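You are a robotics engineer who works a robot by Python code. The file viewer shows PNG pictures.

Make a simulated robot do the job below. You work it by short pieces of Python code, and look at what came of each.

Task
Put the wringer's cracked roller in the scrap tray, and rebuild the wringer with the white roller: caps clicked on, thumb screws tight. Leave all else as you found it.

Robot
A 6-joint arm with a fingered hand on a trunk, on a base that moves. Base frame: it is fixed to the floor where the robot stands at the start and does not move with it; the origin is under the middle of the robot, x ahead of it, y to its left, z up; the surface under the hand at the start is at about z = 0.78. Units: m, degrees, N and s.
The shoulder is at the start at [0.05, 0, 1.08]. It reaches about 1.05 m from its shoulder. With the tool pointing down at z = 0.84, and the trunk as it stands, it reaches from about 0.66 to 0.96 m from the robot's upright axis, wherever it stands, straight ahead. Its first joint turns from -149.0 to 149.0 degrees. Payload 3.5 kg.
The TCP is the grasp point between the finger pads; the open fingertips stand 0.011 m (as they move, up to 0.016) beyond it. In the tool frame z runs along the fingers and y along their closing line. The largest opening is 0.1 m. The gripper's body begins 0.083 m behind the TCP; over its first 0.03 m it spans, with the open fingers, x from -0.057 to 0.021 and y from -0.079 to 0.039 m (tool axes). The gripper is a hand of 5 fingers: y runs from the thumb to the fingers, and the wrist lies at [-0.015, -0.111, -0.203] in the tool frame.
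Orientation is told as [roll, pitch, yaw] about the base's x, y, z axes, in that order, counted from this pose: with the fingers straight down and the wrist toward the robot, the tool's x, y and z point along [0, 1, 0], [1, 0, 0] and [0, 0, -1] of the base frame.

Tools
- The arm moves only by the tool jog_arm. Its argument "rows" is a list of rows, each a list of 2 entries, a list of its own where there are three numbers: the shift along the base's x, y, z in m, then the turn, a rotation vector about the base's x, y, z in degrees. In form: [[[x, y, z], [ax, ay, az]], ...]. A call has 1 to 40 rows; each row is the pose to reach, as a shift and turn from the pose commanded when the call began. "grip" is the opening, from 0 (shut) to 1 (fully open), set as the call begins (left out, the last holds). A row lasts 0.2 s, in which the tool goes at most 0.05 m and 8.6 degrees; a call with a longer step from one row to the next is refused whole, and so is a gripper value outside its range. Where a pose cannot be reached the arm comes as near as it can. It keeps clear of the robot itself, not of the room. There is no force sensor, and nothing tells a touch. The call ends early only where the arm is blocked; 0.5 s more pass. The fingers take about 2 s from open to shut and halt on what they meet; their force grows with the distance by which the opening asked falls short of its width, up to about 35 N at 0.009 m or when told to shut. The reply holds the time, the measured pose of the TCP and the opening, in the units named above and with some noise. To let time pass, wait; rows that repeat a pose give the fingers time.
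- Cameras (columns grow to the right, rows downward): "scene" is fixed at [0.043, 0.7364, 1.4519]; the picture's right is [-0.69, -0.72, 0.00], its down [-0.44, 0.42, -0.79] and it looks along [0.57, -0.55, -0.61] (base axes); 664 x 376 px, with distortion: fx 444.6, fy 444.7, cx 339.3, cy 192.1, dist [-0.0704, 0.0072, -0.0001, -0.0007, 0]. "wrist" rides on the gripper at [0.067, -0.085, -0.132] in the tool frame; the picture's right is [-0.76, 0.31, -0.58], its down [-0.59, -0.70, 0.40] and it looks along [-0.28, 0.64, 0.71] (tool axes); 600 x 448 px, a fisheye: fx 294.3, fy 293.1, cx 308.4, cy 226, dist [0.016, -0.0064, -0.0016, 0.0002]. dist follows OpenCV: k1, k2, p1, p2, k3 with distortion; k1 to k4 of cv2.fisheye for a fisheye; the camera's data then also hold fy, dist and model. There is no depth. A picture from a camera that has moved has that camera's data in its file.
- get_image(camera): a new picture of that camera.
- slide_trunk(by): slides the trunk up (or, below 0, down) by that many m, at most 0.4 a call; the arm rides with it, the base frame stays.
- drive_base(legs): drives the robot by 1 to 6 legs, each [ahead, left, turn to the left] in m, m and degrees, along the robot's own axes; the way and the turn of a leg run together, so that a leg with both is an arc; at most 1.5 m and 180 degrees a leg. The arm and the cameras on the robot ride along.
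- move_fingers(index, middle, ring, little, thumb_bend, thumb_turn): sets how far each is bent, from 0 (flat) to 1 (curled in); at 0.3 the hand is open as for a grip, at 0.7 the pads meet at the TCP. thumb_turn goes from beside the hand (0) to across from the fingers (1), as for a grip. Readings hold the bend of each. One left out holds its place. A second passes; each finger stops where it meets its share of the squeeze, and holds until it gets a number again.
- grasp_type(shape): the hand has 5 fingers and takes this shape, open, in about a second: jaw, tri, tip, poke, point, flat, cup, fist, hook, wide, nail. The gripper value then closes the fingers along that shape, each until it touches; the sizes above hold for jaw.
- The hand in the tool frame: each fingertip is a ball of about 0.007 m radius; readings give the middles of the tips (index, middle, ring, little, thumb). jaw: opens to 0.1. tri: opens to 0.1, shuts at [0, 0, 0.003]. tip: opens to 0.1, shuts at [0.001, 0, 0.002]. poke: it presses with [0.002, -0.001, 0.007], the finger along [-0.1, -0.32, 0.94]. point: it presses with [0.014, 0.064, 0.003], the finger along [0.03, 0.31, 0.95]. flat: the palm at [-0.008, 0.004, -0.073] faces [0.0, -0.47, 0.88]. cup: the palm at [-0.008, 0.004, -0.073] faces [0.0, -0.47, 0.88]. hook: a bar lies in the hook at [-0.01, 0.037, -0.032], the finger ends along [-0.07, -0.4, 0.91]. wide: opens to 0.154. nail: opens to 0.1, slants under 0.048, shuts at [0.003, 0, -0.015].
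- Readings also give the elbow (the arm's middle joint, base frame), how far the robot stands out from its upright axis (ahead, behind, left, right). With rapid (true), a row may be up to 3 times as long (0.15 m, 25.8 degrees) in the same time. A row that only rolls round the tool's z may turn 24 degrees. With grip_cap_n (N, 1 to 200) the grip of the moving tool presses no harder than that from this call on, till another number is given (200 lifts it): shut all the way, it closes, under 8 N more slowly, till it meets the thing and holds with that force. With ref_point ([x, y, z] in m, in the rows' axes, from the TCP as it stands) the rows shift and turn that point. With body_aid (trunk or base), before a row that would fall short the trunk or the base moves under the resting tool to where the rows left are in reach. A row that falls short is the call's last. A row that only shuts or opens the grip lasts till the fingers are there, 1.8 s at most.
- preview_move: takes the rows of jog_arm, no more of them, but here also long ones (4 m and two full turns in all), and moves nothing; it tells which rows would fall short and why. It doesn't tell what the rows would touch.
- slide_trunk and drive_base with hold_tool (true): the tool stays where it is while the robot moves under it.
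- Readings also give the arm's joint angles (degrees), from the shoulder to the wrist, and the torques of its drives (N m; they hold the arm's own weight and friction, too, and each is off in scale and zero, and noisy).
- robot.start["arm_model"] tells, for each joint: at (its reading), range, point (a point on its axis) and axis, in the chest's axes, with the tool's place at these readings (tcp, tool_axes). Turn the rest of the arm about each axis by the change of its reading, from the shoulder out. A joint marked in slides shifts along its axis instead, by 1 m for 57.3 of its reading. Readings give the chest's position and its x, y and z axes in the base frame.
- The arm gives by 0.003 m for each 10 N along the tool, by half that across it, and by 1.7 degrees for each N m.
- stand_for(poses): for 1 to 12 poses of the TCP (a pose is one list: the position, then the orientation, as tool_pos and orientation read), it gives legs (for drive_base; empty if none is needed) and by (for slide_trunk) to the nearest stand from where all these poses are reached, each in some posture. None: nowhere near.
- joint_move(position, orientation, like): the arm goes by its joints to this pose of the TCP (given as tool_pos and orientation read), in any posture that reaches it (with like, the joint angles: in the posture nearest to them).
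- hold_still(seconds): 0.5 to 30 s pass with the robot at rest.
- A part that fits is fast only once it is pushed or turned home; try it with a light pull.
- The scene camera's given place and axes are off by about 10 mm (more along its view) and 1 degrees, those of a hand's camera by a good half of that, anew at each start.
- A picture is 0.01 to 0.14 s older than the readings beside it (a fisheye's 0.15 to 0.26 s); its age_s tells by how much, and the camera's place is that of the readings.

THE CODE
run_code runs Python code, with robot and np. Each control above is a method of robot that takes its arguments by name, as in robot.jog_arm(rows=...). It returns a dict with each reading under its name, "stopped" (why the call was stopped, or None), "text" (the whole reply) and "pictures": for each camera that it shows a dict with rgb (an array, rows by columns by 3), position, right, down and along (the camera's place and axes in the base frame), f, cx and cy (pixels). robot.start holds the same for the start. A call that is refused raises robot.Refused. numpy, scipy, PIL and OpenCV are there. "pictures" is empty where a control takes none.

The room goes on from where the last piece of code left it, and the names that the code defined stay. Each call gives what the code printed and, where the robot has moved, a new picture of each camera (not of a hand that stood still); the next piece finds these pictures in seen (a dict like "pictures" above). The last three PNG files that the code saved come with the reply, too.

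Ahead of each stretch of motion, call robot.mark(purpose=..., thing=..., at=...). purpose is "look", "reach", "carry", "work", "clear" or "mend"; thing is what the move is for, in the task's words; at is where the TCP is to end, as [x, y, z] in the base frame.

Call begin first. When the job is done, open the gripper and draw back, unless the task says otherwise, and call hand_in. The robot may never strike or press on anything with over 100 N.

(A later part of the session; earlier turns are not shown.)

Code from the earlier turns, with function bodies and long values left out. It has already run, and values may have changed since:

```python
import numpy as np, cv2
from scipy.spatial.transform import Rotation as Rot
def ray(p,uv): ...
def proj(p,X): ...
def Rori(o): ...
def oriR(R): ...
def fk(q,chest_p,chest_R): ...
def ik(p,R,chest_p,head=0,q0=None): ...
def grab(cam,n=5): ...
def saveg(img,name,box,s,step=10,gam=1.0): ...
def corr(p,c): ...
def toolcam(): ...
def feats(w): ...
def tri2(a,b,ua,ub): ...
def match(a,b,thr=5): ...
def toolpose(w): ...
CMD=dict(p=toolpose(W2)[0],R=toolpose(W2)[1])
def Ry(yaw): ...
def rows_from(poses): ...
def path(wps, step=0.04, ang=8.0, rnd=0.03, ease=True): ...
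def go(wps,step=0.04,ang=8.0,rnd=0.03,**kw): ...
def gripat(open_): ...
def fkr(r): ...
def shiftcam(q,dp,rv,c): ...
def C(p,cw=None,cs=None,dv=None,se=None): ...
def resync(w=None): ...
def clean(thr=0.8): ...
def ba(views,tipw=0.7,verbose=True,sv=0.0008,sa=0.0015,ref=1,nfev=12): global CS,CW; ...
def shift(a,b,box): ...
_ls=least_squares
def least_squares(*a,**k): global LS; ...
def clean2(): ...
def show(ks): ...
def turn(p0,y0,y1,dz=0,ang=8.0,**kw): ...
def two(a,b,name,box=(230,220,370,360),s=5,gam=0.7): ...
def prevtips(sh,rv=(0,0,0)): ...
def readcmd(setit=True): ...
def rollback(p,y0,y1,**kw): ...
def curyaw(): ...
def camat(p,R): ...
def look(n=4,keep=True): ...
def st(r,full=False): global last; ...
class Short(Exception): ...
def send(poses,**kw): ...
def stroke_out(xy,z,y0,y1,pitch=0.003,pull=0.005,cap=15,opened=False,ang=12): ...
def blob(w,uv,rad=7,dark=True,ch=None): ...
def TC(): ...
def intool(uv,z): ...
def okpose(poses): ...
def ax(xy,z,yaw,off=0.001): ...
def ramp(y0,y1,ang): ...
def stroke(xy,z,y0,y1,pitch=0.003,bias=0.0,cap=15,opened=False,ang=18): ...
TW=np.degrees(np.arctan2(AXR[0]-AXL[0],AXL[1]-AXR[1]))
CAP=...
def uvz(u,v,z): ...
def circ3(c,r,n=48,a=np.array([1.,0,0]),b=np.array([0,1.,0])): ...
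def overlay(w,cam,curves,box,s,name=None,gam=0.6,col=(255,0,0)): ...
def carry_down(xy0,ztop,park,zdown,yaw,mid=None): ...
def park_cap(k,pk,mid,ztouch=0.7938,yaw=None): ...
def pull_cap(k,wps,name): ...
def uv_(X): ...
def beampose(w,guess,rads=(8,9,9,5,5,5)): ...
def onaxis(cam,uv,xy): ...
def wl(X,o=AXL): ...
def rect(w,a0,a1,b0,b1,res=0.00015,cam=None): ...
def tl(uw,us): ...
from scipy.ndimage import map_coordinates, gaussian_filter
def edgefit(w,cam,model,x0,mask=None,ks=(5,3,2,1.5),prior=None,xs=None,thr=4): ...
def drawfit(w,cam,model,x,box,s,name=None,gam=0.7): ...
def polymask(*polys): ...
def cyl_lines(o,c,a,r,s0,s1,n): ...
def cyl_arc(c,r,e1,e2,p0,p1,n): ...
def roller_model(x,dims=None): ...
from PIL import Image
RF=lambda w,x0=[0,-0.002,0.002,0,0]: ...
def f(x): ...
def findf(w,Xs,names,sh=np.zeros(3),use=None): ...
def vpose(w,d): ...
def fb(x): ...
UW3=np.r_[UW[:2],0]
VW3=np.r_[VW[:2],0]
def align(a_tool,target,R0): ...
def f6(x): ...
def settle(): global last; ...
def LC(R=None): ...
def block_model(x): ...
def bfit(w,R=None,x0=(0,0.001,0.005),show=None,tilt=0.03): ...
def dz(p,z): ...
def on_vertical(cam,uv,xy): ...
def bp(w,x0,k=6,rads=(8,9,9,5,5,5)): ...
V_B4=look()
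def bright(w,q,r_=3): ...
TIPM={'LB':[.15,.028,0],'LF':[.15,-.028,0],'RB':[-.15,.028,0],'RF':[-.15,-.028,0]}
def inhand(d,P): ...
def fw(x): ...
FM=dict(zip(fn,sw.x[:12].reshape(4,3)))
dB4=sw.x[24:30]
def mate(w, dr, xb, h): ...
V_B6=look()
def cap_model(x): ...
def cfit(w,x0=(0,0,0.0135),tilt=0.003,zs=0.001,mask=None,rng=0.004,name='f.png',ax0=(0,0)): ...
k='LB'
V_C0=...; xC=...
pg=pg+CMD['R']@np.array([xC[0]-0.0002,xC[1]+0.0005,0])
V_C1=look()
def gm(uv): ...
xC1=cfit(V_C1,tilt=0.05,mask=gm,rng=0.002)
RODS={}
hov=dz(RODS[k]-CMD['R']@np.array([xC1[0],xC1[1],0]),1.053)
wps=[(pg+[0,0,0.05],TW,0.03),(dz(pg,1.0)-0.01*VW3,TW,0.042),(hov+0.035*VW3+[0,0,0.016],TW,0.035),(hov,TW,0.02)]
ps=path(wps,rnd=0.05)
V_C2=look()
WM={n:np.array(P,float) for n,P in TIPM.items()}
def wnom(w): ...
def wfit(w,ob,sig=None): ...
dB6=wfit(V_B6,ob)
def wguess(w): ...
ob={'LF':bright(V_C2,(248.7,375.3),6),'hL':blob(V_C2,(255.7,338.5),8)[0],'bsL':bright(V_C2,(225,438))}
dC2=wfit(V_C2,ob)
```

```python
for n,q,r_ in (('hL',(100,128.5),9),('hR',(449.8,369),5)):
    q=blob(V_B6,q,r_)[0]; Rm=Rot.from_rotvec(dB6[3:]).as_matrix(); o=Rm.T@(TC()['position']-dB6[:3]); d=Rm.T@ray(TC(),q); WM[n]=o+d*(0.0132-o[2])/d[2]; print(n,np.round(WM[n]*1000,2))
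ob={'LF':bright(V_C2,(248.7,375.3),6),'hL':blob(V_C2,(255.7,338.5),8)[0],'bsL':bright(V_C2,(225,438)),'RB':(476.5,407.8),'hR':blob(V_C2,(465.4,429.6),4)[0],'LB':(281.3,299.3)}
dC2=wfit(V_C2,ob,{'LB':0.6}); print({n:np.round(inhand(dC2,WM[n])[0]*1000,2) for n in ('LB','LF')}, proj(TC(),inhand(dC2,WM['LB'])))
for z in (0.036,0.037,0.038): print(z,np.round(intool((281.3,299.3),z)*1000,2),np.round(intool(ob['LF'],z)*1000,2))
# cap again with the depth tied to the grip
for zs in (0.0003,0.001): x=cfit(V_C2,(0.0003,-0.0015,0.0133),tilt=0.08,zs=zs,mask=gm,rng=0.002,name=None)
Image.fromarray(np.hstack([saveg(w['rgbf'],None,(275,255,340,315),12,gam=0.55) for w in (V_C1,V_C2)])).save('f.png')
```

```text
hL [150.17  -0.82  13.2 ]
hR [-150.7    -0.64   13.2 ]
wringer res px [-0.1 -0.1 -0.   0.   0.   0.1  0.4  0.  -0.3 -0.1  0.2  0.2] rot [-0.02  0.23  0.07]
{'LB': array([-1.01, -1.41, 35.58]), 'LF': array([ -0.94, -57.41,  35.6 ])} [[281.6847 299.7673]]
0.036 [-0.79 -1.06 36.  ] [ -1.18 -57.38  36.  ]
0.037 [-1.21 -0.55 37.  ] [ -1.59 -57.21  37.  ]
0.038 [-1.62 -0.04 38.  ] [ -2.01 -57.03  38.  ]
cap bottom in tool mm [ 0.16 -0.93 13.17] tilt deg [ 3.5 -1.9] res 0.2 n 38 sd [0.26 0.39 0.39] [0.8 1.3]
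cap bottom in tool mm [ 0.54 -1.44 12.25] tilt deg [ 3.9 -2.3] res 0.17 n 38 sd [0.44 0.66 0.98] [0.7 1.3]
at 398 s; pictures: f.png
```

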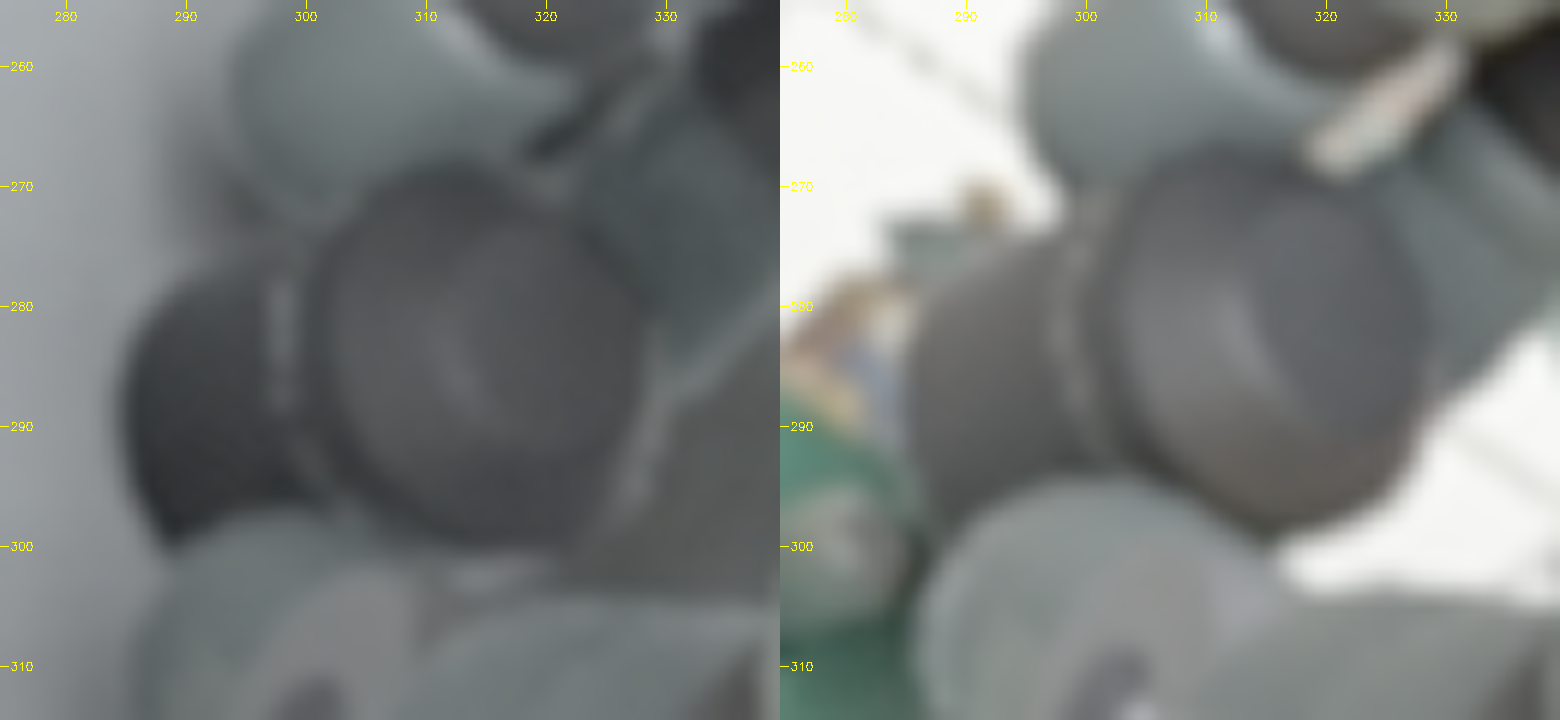

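```python
pb=hov+CMD['R']@np.array([-0.0013,-0.0002,0])
send([(dz(pb,z),Ry(TW)) for z in (1.048,1.040,1.034,1.030,1.027,1.024,1.024,1.024)])
V_C3=look(); xC3=cfit(V_C3,(0.0003,-0.0012,0.0133),tilt=0.08,zs=0.0005,mask=gm,rng=0.002,name=None)
print(wguess(V_C3))
Image.fromarray(np.hstack([cfit.im,saveg(V_C3['rgbf'],None,(200,220,380,400),4,gam=0.7)])).save('f.png')
```

```text
t 400.0 pos [0.5189, 0.1451, 1.0247] ori [0.0, 0.0, 13.0] gap 0.0108 tq [0.69, 10.95, 0.95, 0.47, -0.01, 0.64, 0.17] tips [[8.5, 11.6, 3.3], [-9.0, 11.7, 3.8], [0.0, -15.6, 3.5]]
tool(cam) [0.519  0.1446 1.0246] [-0.08 -0.24 13.03]  minus cmd mm [1.  0.5 0.6] [-0.02 -0.25 -0.  ]
cap bottom in tool mm [ 0.03 -1.25 13.11] tilt deg [ 3.8 -0.6] res 0.17 n 38 sd [0.3  0.46 0.54] [0.7 1.4]
{'LB': [301.7, 288.1], 'LF': [267.0, 375.0], 'RB': [497.2, 405.8], 'RF': [492.3, 450.2], 'bsL': [232.5, 444.6], 'bsR': [380.4, 480.2], 'ykL': [280.4, 463.2], 'ykR': [383.0, 482.7], 'hL': [273.2, 332.9], 'hR': [485.3, 429.1]}
at 400 s; pictures: scene, wrist, f.png
```

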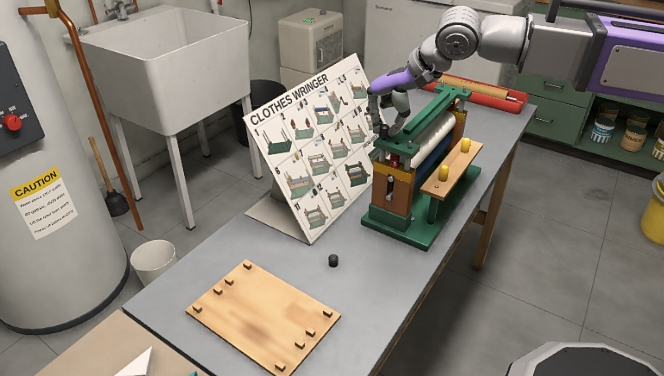

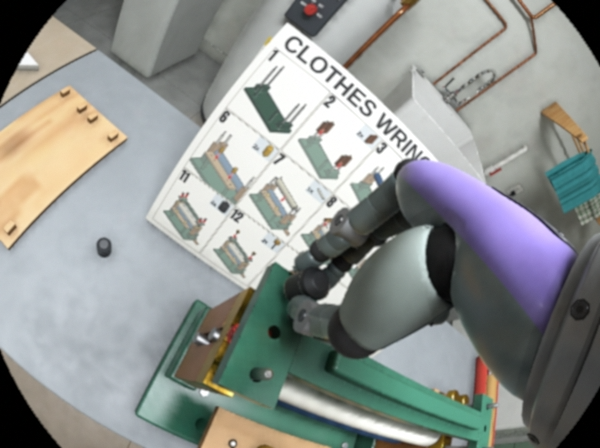

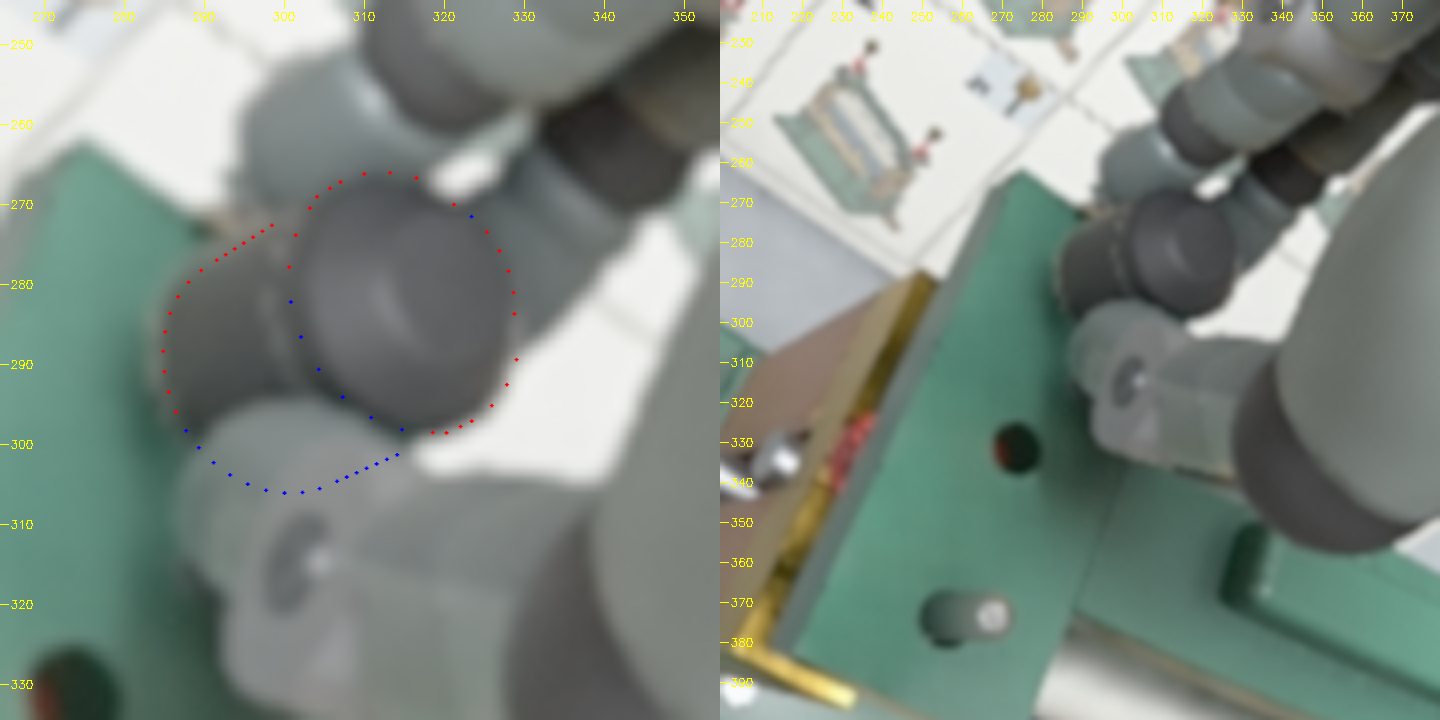

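```python
def autoob(w,names,k=3):
    g=wguess(w); ob={}
    for n in names:
        q=np.array(g[n]); r_={'b':3,'h':9 if n[1]=='L' and w['cp'][1]>0 or n[1]=='R' and w['cp'][1]<0 else 4}.get(n[0],6 if (n[0]=='L')==(w['cp'][1]>0) else 3)
        if not(r_+k+2<q[0]<598-r_-k and r_+k+2<q[1]<446-r_-k+2): continue
        G=gaussian_filter(w['rgbf'].mean(2) if n[0]=='h' else -w['rgbf'].min(2),1.5); u0,v0=np.round(q).astype(int)
        sub=G[v0-k:v0+k+1,u0-k:u0+k+1]; iy,ix=np.unravel_index(sub.argmin(),sub.shape)
        try: ob[n]=blob(w,(u0-k+ix,v0-k+iy),r_)[0]
        except Exception: pass
    print({n:np.round(q,1).tolist() for n,q in ob.items()})
    return ob
d=wfit(V_C3,autoob(V_C3,['LF','hL','RB','hR'])); rod=inhand(d,WM['LB'])[0]; print('rod tip in tool',np.round(rod*1000,2))
robot.mark(purpose='work',thing='cap',at=list(dz(pb,1.017)))
send([(dz(pb,z),Ry(TW)) for z in (1.022,1.020,1.018,1.016,1.014,1.014,1.014)],grip=0.0,grip_cap_n=14)
V_C4=look(); xC4=cfit(V_C4,(0.0003,-0.0012,0.0133),tilt=0.08,zs=0.002,mask=gm,rng=0.002,name=None)
d=wfit(V_C4,autoob(V_C4,['LF','hL','RB','hR'])); rod=inhand(d,WM['LB'])[0]; print('rod tip in tool',np.round(rod*1000,2))
Image.fromarray(np.hstack([cfit.im,saveg(V_C4['rgbf'],None,(200,220,380,400),4,gam=0.7)])).save('f.png')
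```

```text
{'LF': [267.8, 373.5], 'hL': [275.2, 331.8], 'RB': [501.6, 402.2], 'hR': [484.7, 428.1]}
wringer res px [ 0.4  0.1 -1.  -0.1 -3.4  2.2  1.7 -0.2] rot [-0.21 -0.22  0.07]
rod tip in tool [ 1.4  -0.86  7.48]
t 401.5 pos [0.5165, 0.1441, 1.0181] ori [0.0, -0.1, 13.0] gap 0.0089 tq [-0.19, 7.1, 0.82, -0.59, 0.31, -0.34, 0.09] tips [[9.5, 11.0, 3.0], [-7.8, 8.4, 4.7], [1.6, -14.9, 2.7]]
tool(cam) [0.5178 0.1459 1.0181] [-0.13 -0.23 13.1 ]  minus cmd mm [-0.2  1.8  4.1] [-0.08 -0.25  0.06]
cap bottom in tool mm [ 1.29 -0.06 13.53] tilt deg [-0.7  0.2] res 0.22 n 42 sd [0.69 0.84 1.35] [1.  1.2]
{'LF': [274.5, 374.1], 'hL': [282.4, 330.9], 'RB': [506.8, 401.9], 'hR': [491.0, 427.9]}
wringer res px [ 0.5  0.1 -1.9 -0.1 -3.1  2.1  0.9 -0.2] rot [-0.23 -0.3   0.1 ]
rod tip in tool [ 1.08 -1.02  0.65]
at 402 s; pictures: scene, wrist, f.png
```

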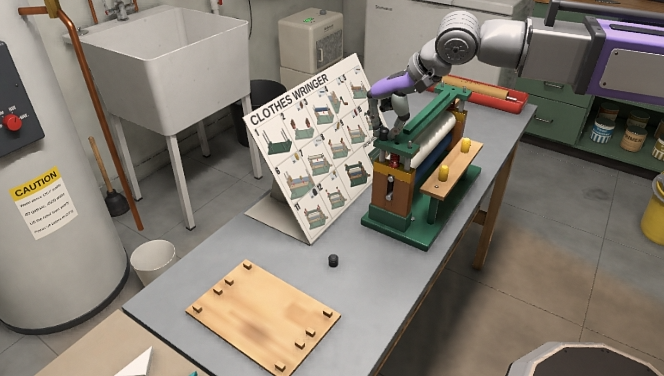

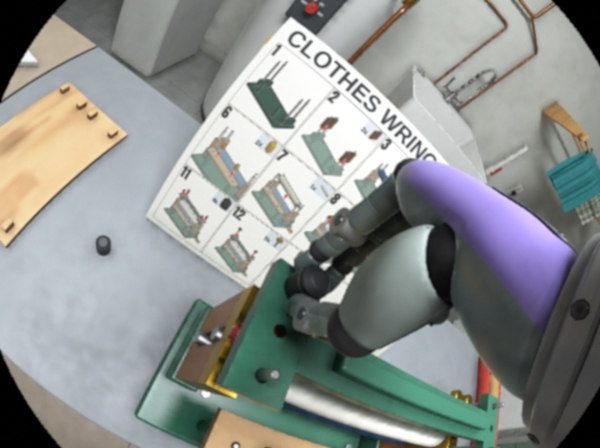

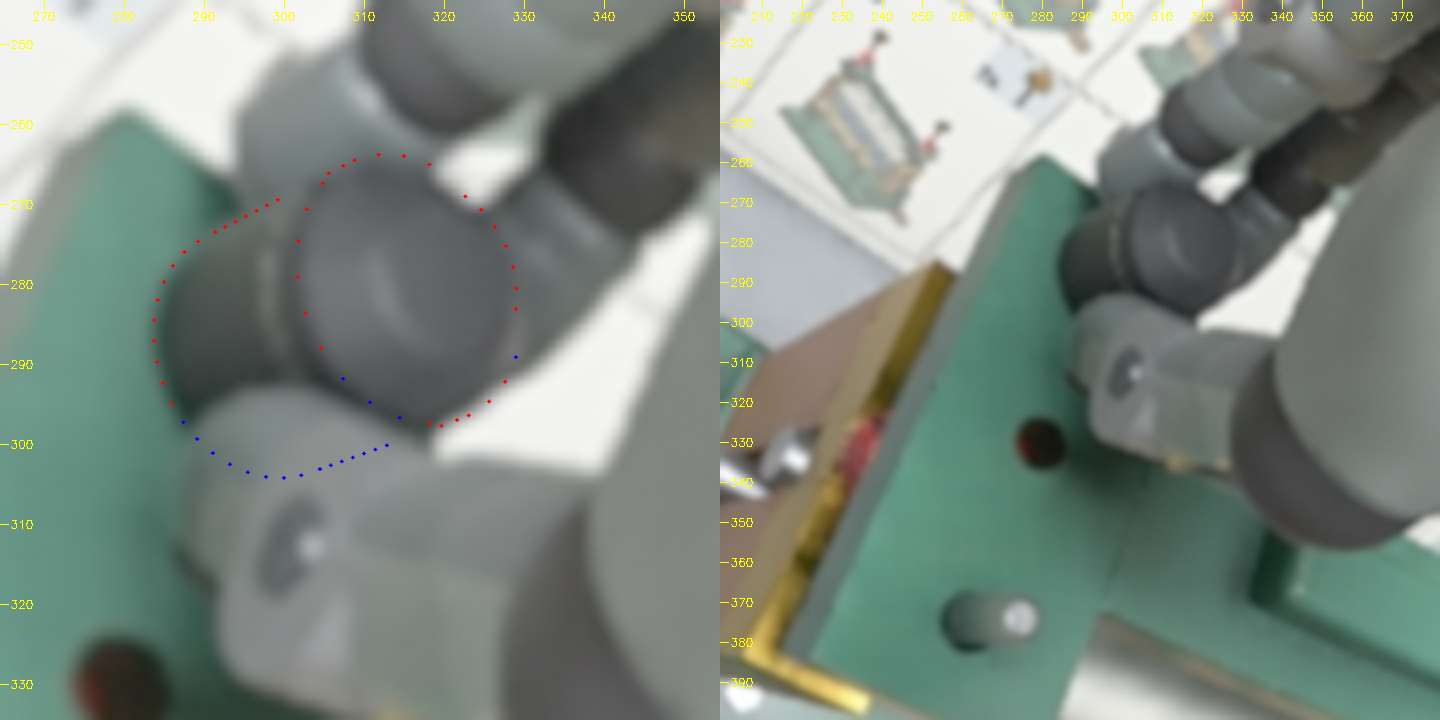

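```python
def rel(a,b,plate=((266,320,292,342),(250,362,286,386)),cap=(284,268,330,293)):
    print('plate',[shift(a,b,q)[0].tolist() for q in plate],'cap',shift(a,b,cap)[0].tolist())
pb=pb+CMD['R']@np.array([0.0006,0,0])
send([(dz(pb,z),Ry(TW)) for z in (1.011,1.008,1.006,1.006,1.006)])
V_C5=look(); rel(V_C4,V_C5)
send([(dz(pb,z),Ry(TW)) for z in (1.011,1.016,1.019,1.0205,1.0205,1.0205)])
V_C6=look(); rel(V_C4,V_C6)
Image.fromarray(np.hstack([saveg(w['rgbf'],None,(245,245,345,395),5.5,gam=0.7) for w in (V_C4,V_C5,V_C6)])).save('f.png')
```

```text
t 402.8 pos [0.5194, 0.1435, 1.0148] ori [0.1, -0.4, 13.1] gap 0.0096 tq [-1.96, 0.74, 0.73, -3.33, 0.93, -1.83, 0.04] tips [[7.6, 10.0, 3.0], [-7.7, 9.4, 2.9], [0.5, -15.5, 2.3]]
tool(cam) [0.5176 0.144  1.0148] [-0.04 -0.49 12.96]  minus cmd mm [-0.2 -0.7  8.8] [ 0.07 -0.48 -0.07]
plate [[0.7900000214576721, -0.20000000298023224], [0.8500000238418579, 0.5099999904632568]] cap [0.07000000029802322, -1.190000057220459]
t 404.1 pos [0.5188, 0.1439, 1.0179] ori [-0.1, 0.1, 12.9] gap 0.0108 tq [-0.04, 15.85, 0.49, 2.57, 0.25, 1.94, 0.36] tips [[7.8, 12.5, 2.7], [-8.0, 8.8, 3.9], [-0.1, -15.3, 2.6]]
tool(cam) [0.5182 0.1441 1.0173] [-0.21  0.01 13.04]  minus cmd mm [ 0.4 -0.6 -3.2] [-0.21 -0.04  0.01]
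plate [[-0.8899999856948853, 0.3700000047683716], [-1.159999966621399, 0.4300000071525574]] cap [-1.3300000429153442, 1.6200000047683716]
at 404 s; pictures: scene, wrist, f.png
```

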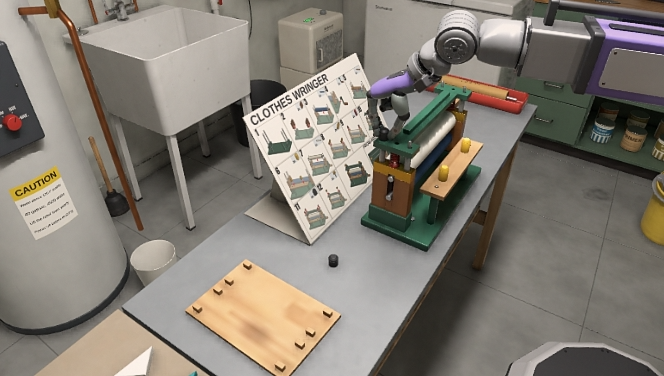

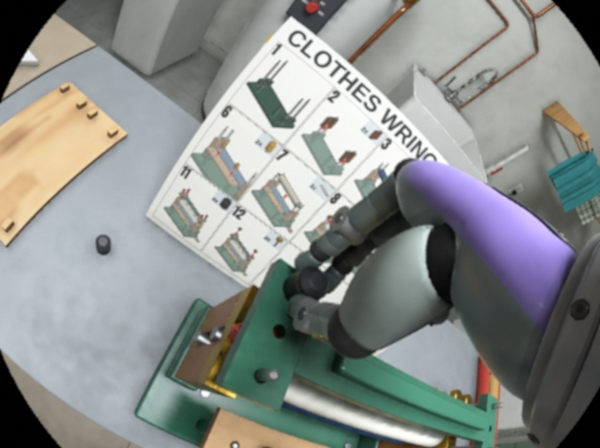

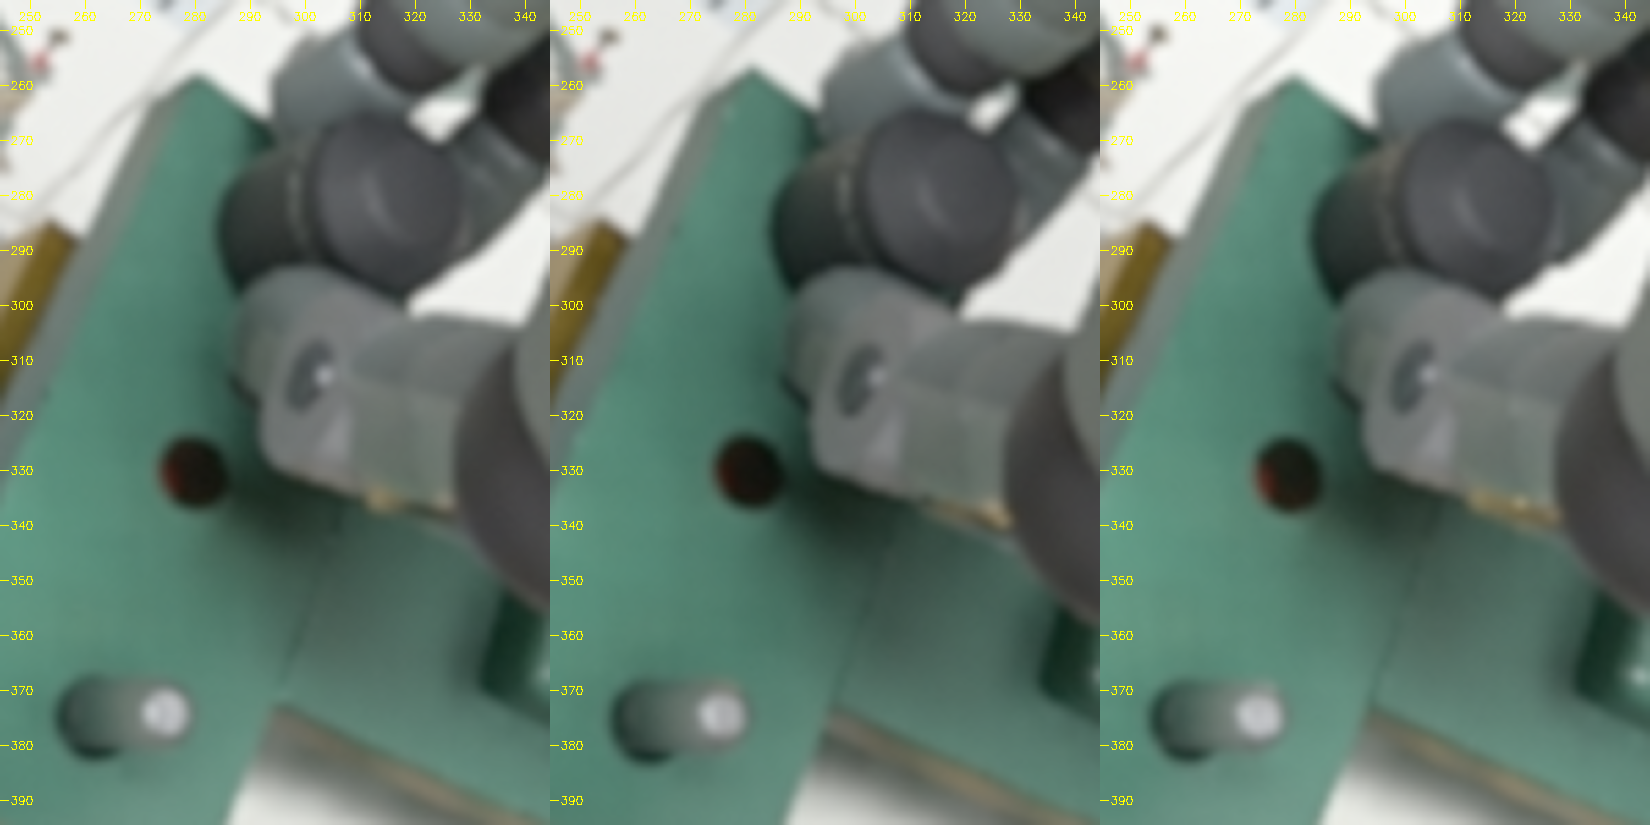

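```python
robot.mark(purpose='clear',thing='cap',at=list(dz(pb,1.05)))
send([(dz(pb,1.018),Ry(TW))]*4,grip=0.42)
V_C7=look(); x=cfit(V_C7,(0.001,0,0.0138),name=None); im1=cfit.im
k='LF'; x=cfit(V_C0,intool((240,246),0.0136)[:2].tolist()+[0.0136],zs=0.0003,name=None); CAP[k]['now']=V_C0['cp']+V_C0['cR']@x[:3]; print(CAP[k]['now'],CAP[k]['stand'])
Image.fromarray(np.hstack([saveg(w['rgbf'],None,(245,245,345,395),5.5,gam=0.7) for w in (CAP['LB']['open'],V_C7)])).save('f.png')
print(last['finger_gap'])
```

```text
t 405.4 pos [0.518, 0.1449, 1.0181] ori [0.0, 0.0, 12.9] gap 0.0402 tq [0.5, 11.01, 0.97, 0.36, 0.01, 0.61, 0.06] tips [[9.0, 29.2, 4.8], [-7.4, 27.7, 4.4], [-0.5, -29.1, 3.1]]
tool(cam) [0.5184 0.1446 1.018 ] [-0.04 -0.24 13.09]  minus cmd mm [ 0.6 -0.1  0. ] [ 0.01 -0.25  0.06]
cap bottom in tool mm [ 0.52 -1.05 14.96] tilt deg [0. 0.] res 0.21 n 58 sd [0.37 0.47 0.78] [0.2 0.2]
cap bottom in tool mm [45.21 -1.45 13.47] tilt deg [-0.  0.] res 0.07 n 59 sd [0.08 0.22 0.35] [0.2 0.2]
[0.4959 0.3033 0.781 ] [0.4989 0.3024 0.7774]
0.0402
at 405 s; pictures: scene, wrist, f.png
```

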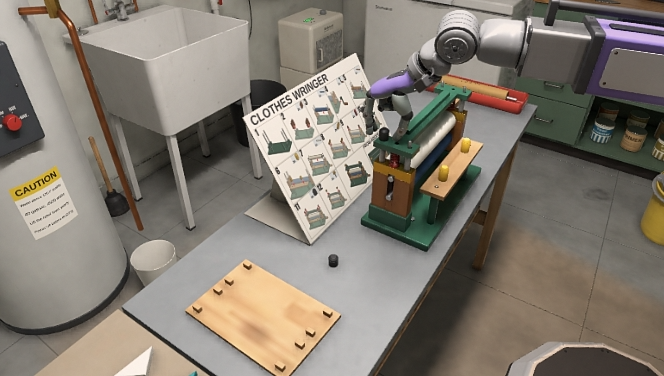

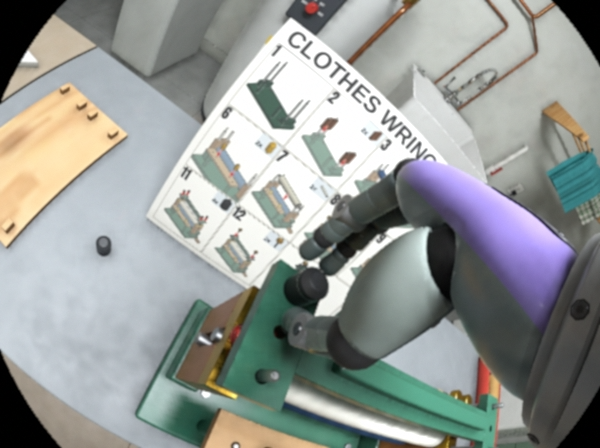

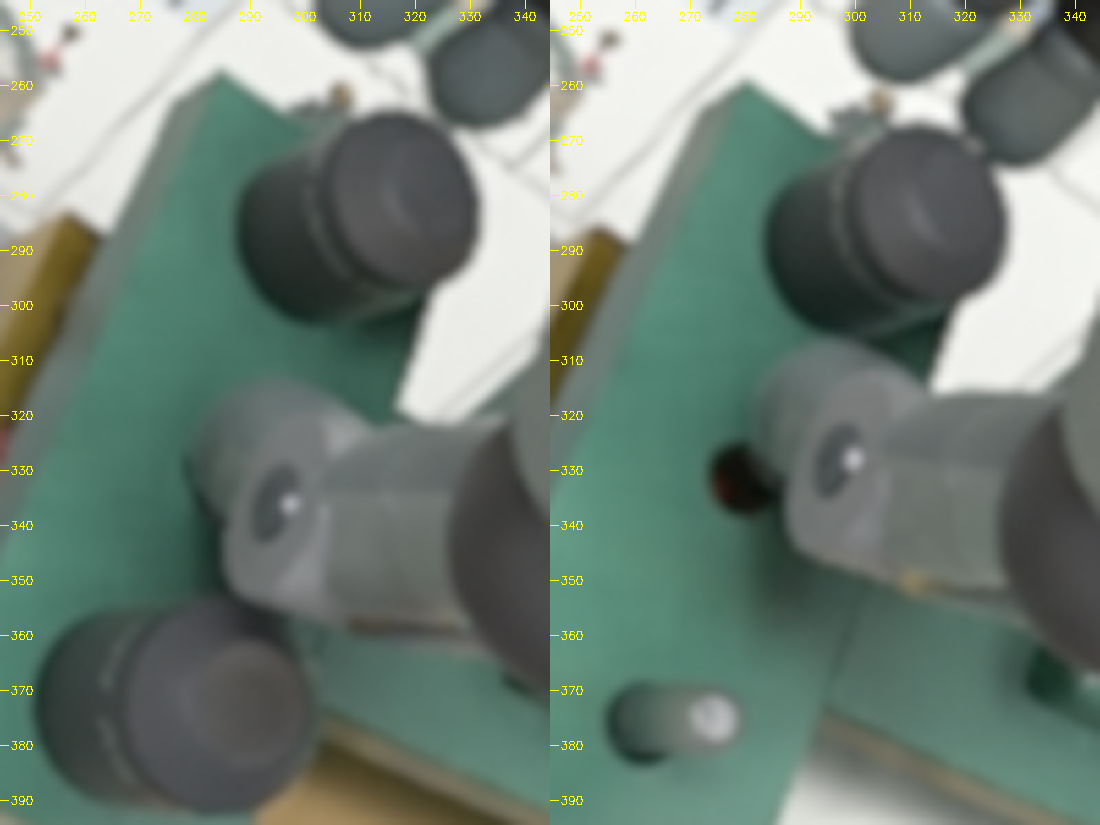

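```python
def takecap(pg,x):
    pg=pg+CMD['R']@np.array([x[0]+0.0001,x[1]+0.0012,0])
    send([(pg,CMD['R'])]*2,grip=0.0,grip_cap_n=8)
    send([(pg,CMD['R'])],grip=0.0)
    w=look(); xc=cfit(w,(0,-0.0015,x[2]),tilt=0.03,zs=0.0004,mask=gm,rng=0.002)
    return pg,w,xc
pg=dz(CAP[k]['now'],0.7945)+0.001*UW3
go([(dz(pb,1.045),TW,0.025)])
robot.mark(purpose='reach',thing='cap',at=list(pg))
wps=[(dz(pb,1.056)+0.03*VW3,TW,0.03),(dz(pg,1.0)-0.02*VW3,TW,0.042),(pg+[0,0,0.06],TW,0.042),(pg,TW,0.02)]
ps=path(wps,rnd=0.05); print([uv_(p).tolist() for p,R in ps])
send(ps+[ps[-1]]*2)
V_D0=look(); xD=cfit(V_D0,zs=0.0004)
```

```text
t 406.5 pos [0.5175, 0.1445, 1.0454] ori [0.0, 0.0, 12.9] gap 0.0432 tq [0.84, 11.87, 1.03, 1.68, -0.07, 0.57, 0.2] tips [[9.3, 28.1, 4.0], [-7.4, 27.7, 4.4], [-0.7, -30.9, 2.8]]
[[0.5375, 0.0323, 1.0499], [0.5397, 0.0625, 1.049], [0.545, 0.0979, 1.0309], [0.55, 0.1315, 1.0115], [0.5532, 0.1544, 0.9843], [0.5542, 0.1653, 0.9484], [0.5542, 0.1708, 0.9086], [0.5543, 0.176, 0.8689], [0.5543, 0.1779, 0.8423], [0.5543, 0.1782, 0.8232], [0.5543, 0.1782, 0.8041], [0.5543, 0.1782, 0.7945]]
t 409.4 pos [0.4951, 0.3029, 0.7947] ori [0.0, 0.0, 12.8] gap 0.0432 tq [0.51, 13.05, 1.18, -12.55, -0.19, 0.3, 0.04] tips [[9.3, 28.1, 4.0], [-7.4, 27.7, 4.4], [-0.7, -30.9, 2.8]]
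tool(cam) [0.4963 0.3039 0.7945] [-0.12 -0.14 13.02]  minus cmd mm [-0.6  0.4  0. ] [-0.09 -0.16 -0.02]
cap bottom in tool mm [ 0.3  -0.3  13.63] tilt deg [0. 0.] res 0.2 n 52 sd [0.26 0.31 0.45] [0.2 0.2]
at 409 s; pictures: scene, wrist, f.png
```

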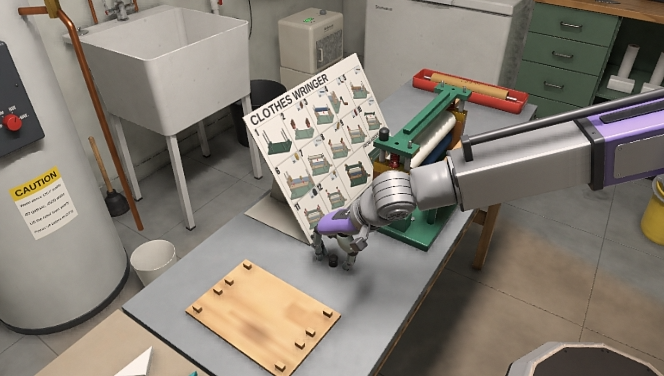

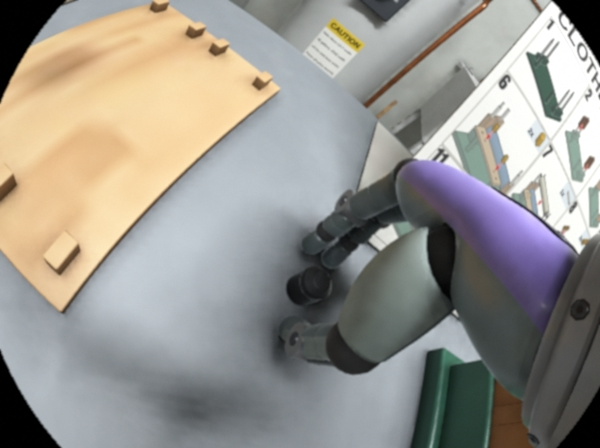

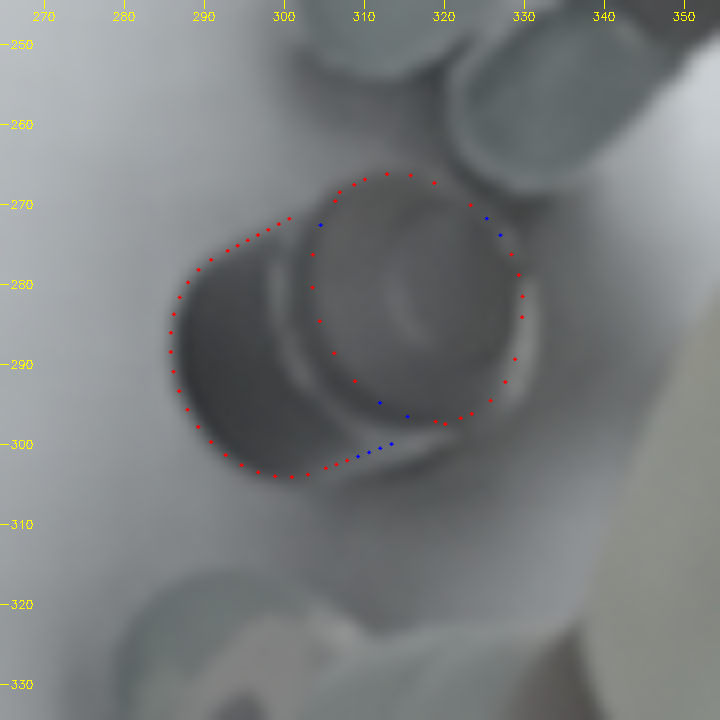

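```python
offL=pb-RODS['LB']; offL[2]=0; print(uv_(offL)*1000)
pg,V_D1,xD1=takecap(pg,xD)
hov=dz(RODS[k]+offL,1.053)
robot.mark(purpose='carry',thing='cap',at=list(dz(hov,1.018)))
wps=[(pg+[0,0,0.05],TW,0.03),(dz(pg,1.0)-0.04*VW3-0.02*UW3,TW,0.042),(hov+0.012*VW3+[0,0,0.022],TW,0.038),(hov,TW,0.02)]
ps=path(wps,rnd=0.05); print([uv_(p).tolist() for p,R in ps])
send(ps+[ps[-1]]*2)
V_D2=look(); xD2=cfit(V_D2,xD1[:3],tilt=0.05,zs=0.0004,mask=gm,rng=0.002,name=None); print(wguess(V_D2))
Image.fromarray(np.hstack([cfit.im,saveg(V_D2['rgbf'],None,(200,220,380,400),4,gam=0.7)])).save('f.png')
```

```text
[ 1.7 -1.1  0. ]
t 410.3 pos [0.4972, 0.3043, 0.7949] ori [0.0, 0.0, 12.9] gap 0.0259 tq [0.26, 13.08, 0.32, -11.99, -0.18, 0.41, 0.18] tips [[8.5, 18.0, 3.7], [-8.5, 18.1, 4.1], [-0.1, -21.6, 3.0]]
t 411.1 pos [0.4972, 0.3043, 0.795] ori [0.0, 0.0, 12.9] gap 0.0145 tq [-0.14, 12.59, 0.92, -11.68, -0.18, 0.46, 0.17] tips [[9.0, 13.0, 4.1], [-7.4, 12.4, 3.9], [-0.7, -17.0, 2.9]]
tool(cam) [0.498  0.3041 0.7938] [-0.1  -0.27 12.99]  minus cmd mm [ 0.3 -0.  -0.7] [-0.03 -0.29 -0.04]
cap bottom in tool mm [-0.33 -1.74 13.63] tilt deg [ 3.7 -3.7] res 0.16 n 37 sd [0.25 0.34 0.4 ] [0.5 1.1]
[[0.5552, 0.1786, 0.8088], [0.5549, 0.1779, 0.8373], [0.5514, 0.1712, 0.8735], [0.5464, 0.1613, 0.9119], [0.5413, 0.1515, 0.9504], [0.5344, 0.1378, 0.9857], [0.5243, 0.1177, 1.0124], [0.5114, 0.0917, 1.0329], [0.4977, 0.0642, 1.0522], [0.4842, 0.0369, 1.0708], [0.4814, 0.0242, 1.0614], [0.4813, 0.0196, 1.053]]
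t 414.1 pos [0.4635, 0.1324, 1.0541] ori [0.0, 0.0, 12.9] gap 0.0102 tq [0.0, 10.33, 1.39, 2.77, -0.08, 0.52, 0.16] tips [[8.6, 11.3, 2.9], [-9.0, 10.9, 4.1], [0.1, -14.7, 3.1]]
tool(cam) [0.4641 0.1315 1.0529] [-0.11 -0.08 13.02]  minus cmd mm [ 0.8 -0.7 -0.1] [-0.09 -0.1  -0.01]
cap bottom in tool mm [-0.53 -1.43 13.64] tilt deg [2.  3.7] res 0.13 n 31 sd [0.21 0.37 0.38] [0.6 1.1]
{'LB': [304.4, 239.2], 'LF': [278.4, 299.1], 'RB': [479.5, 368.0], 'RF': [476.4, 408.3], 'bsL': [243.4, 388.7], 'bsR': [374.8, 437.9], 'ykL': [285.1, 403.2], 'ykR': [376.5, 435.3], 'hL': [282.4, 273.0], 'hR': [469.5, 389.6]}
at 414 s; pictures: scene, wrist, f.png
```

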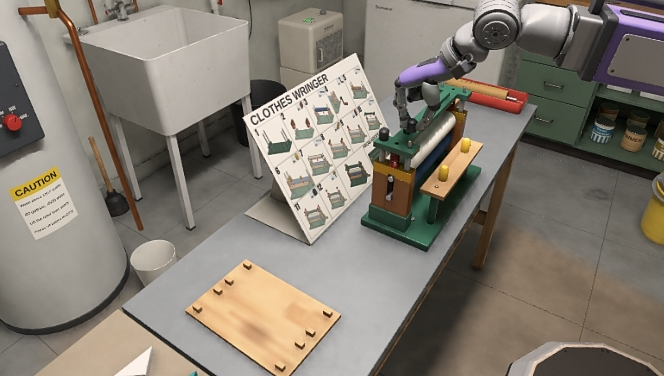

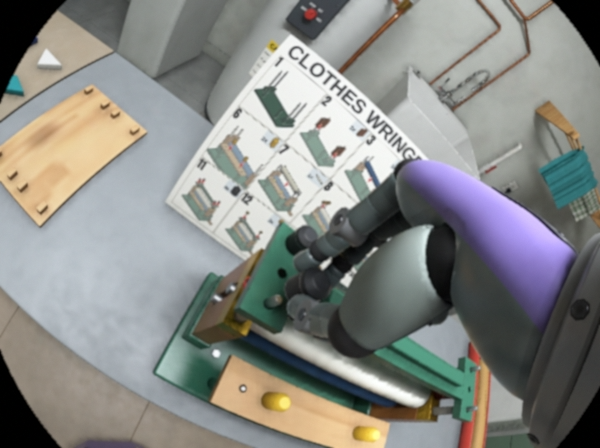

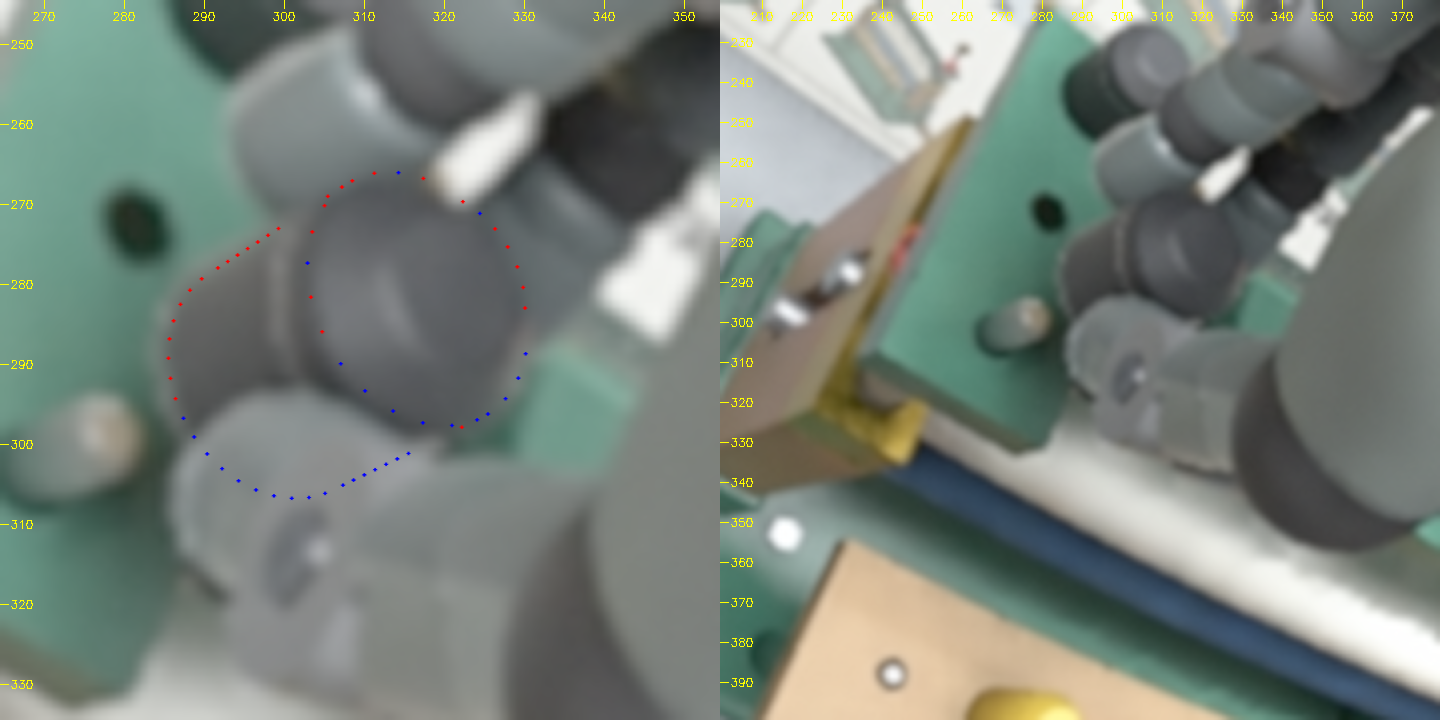

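```python
ob=autoob(V_D2,['bsL','bsR','RF','RB','hR']); ob['hL']=blob(V_D2,(281.5,272.5),6)[0]; ob['LF']=(278.0,298.2)
d=wfit(V_D2,ob,{'LF':0.5}); rod=inhand(d,WM[k])[0]; print('rod tip in tool',np.round(rod*1000,2))
capb=np.array([-0.0002,-0.0011,0.0136])
dd=(rod-capb)*[1,1,0]; print(dd*1000)
if np.abs(dd).max()<0.003:
    pb=hov+CMD['R']@dd
    send([(dz(pb,z),Ry(TW)) for z in (1.048,1.040,1.034,1.030,1.027,1.024,1.024)])
    V_D3=look(); xD3=cfit(V_D3,capb,tilt=0.08,zs=0.0005,mask=gm,rng=0.002,name=None)
    Image.fromarray(np.hstack([cfit.im,saveg(V_D3['rgbf'],None,(200,220,380,400),4,gam=0.7)])).save('f.png')
```

```text
{'bsL': [242.9, 388.2], 'bsR': [375.0, 440.5], 'RF': [477.6, 407.8], 'RB': [480.2, 367.1], 'hR': [468.9, 389.0]}
wringer res px [ 0.1  0.6  0.1 -2.7 -0.6  0.  -0.2  0.3  1.1  0.   0.  -0.9 -0.2  0.1] rot [ 0.02 -0.05  0.05]
rod tip in tool [ 2.09 -2.26 35.43]
[ 2.2852 -1.1627  0.    ]
t 415.5 pos [0.4611, 0.1347, 1.0278] ori [0.0, -0.3, 13.0] gap 0.0105 tq [0.23, 5.39, 0.97, -0.23, -0.08, -0.89, 0.0] tips [[9.4, 11.1, 2.6], [-8.6, 9.4, 2.8], [-0.2, -16.8, 3.0]]
tool(cam) [0.4618 0.135  1.0286] [-0.04 -0.38 13.08]  minus cmd mm [0.3 0.8 4.6] [ 0.05 -0.38  0.05]
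cap bottom in tool mm [-0.72  1.29 13.24] tilt deg [ 4.2 -7.1] res 0.22 n 30 sd [0.41 0.62 0.89] [0.8 1.4]
at 416 s; pictures: scene, wrist, f.png
```

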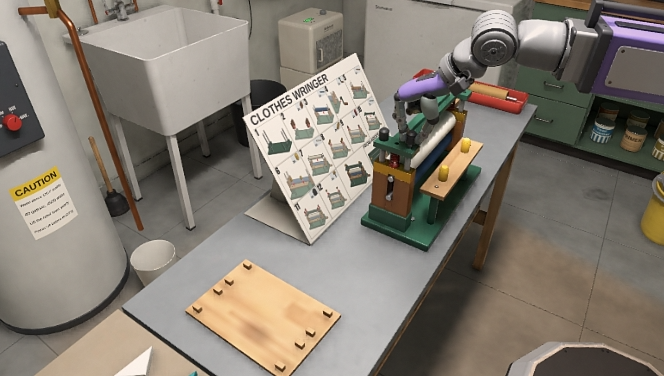

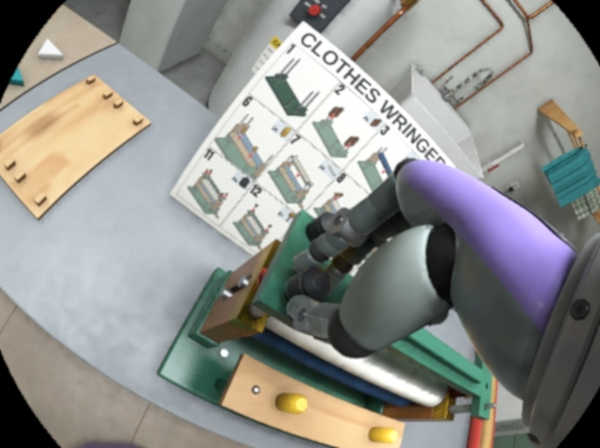

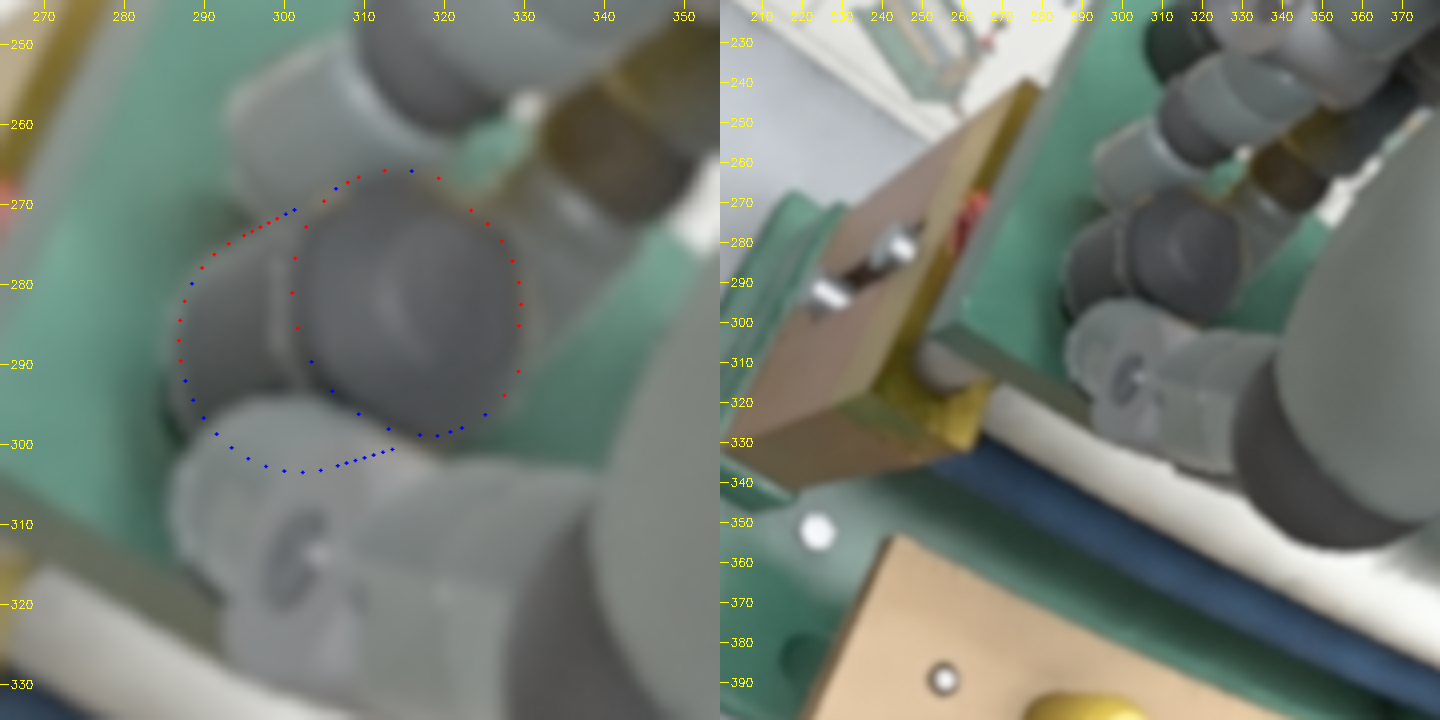

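```python
print(wguess(V_D3))
ob=autoob(V_D3,['bsL','RF','RB','hR'])
d=wfit(V_D3,ob); rod=inhand(d,WM[k])[0]; print('rod tip in tool',np.round(rod*1000,2))
ob2=autoob(V_D2,['bsL','RF','RB','hR'])
d=wfit(V_D2,ob2); rod2=inhand(d,WM[k])[0]; print('before',np.round(rod2*1000,2))
Image.fromarray(np.vstack([np.hstack([saveg(w['rgbf'],None,(275,255,340,315),11,gam=0.55) for w in (V_D2,V_D3)]),np.hstack([saveg(w['rgbf'],None,(440,355,505,420),11,gam=0.8) for w in (V_D2,V_D3)])])).save('f.png')
```

```text
{'LB': [330.2, 224.6], 'LF': [306.1, 289.0], 'RB': [499.8, 363.7], 'RF': [498.0, 405.3], 'bsL': [258.4, 390.4], 'bsR': [393.0, 439.1], 'ykL': [304.7, 405.1], 'ykR': [397.0, 436.4], 'hL': [307.1, 261.3], 'hR': [490.0, 386.2]}
{'bsL': [256.0, 389.5], 'RF': [499.0, 402.2], 'RB': [495.9, 367.6], 'hR': [486.4, 385.8]}
wringer res px [ 0.  -0.  -4.7  2.5  0.2 -4.2  0.1 -0. ] rot [ 0.27 -0.    0.11]
rod tip in tool [-0.82  0.28 12.44]
{'bsL': [242.9, 388.2], 'RF': [477.6, 407.8], 'RB': [480.2, 367.1], 'hR': [468.9, 389.0]}
wringer res px [-0.   0.  -0.4 -0.1 -0.   0.2  1.3 -0.1] rot [0.06 0.02 0.16]
before [ 2.55 -1.71 34.61]
at 416 s; pictures: f.png
```

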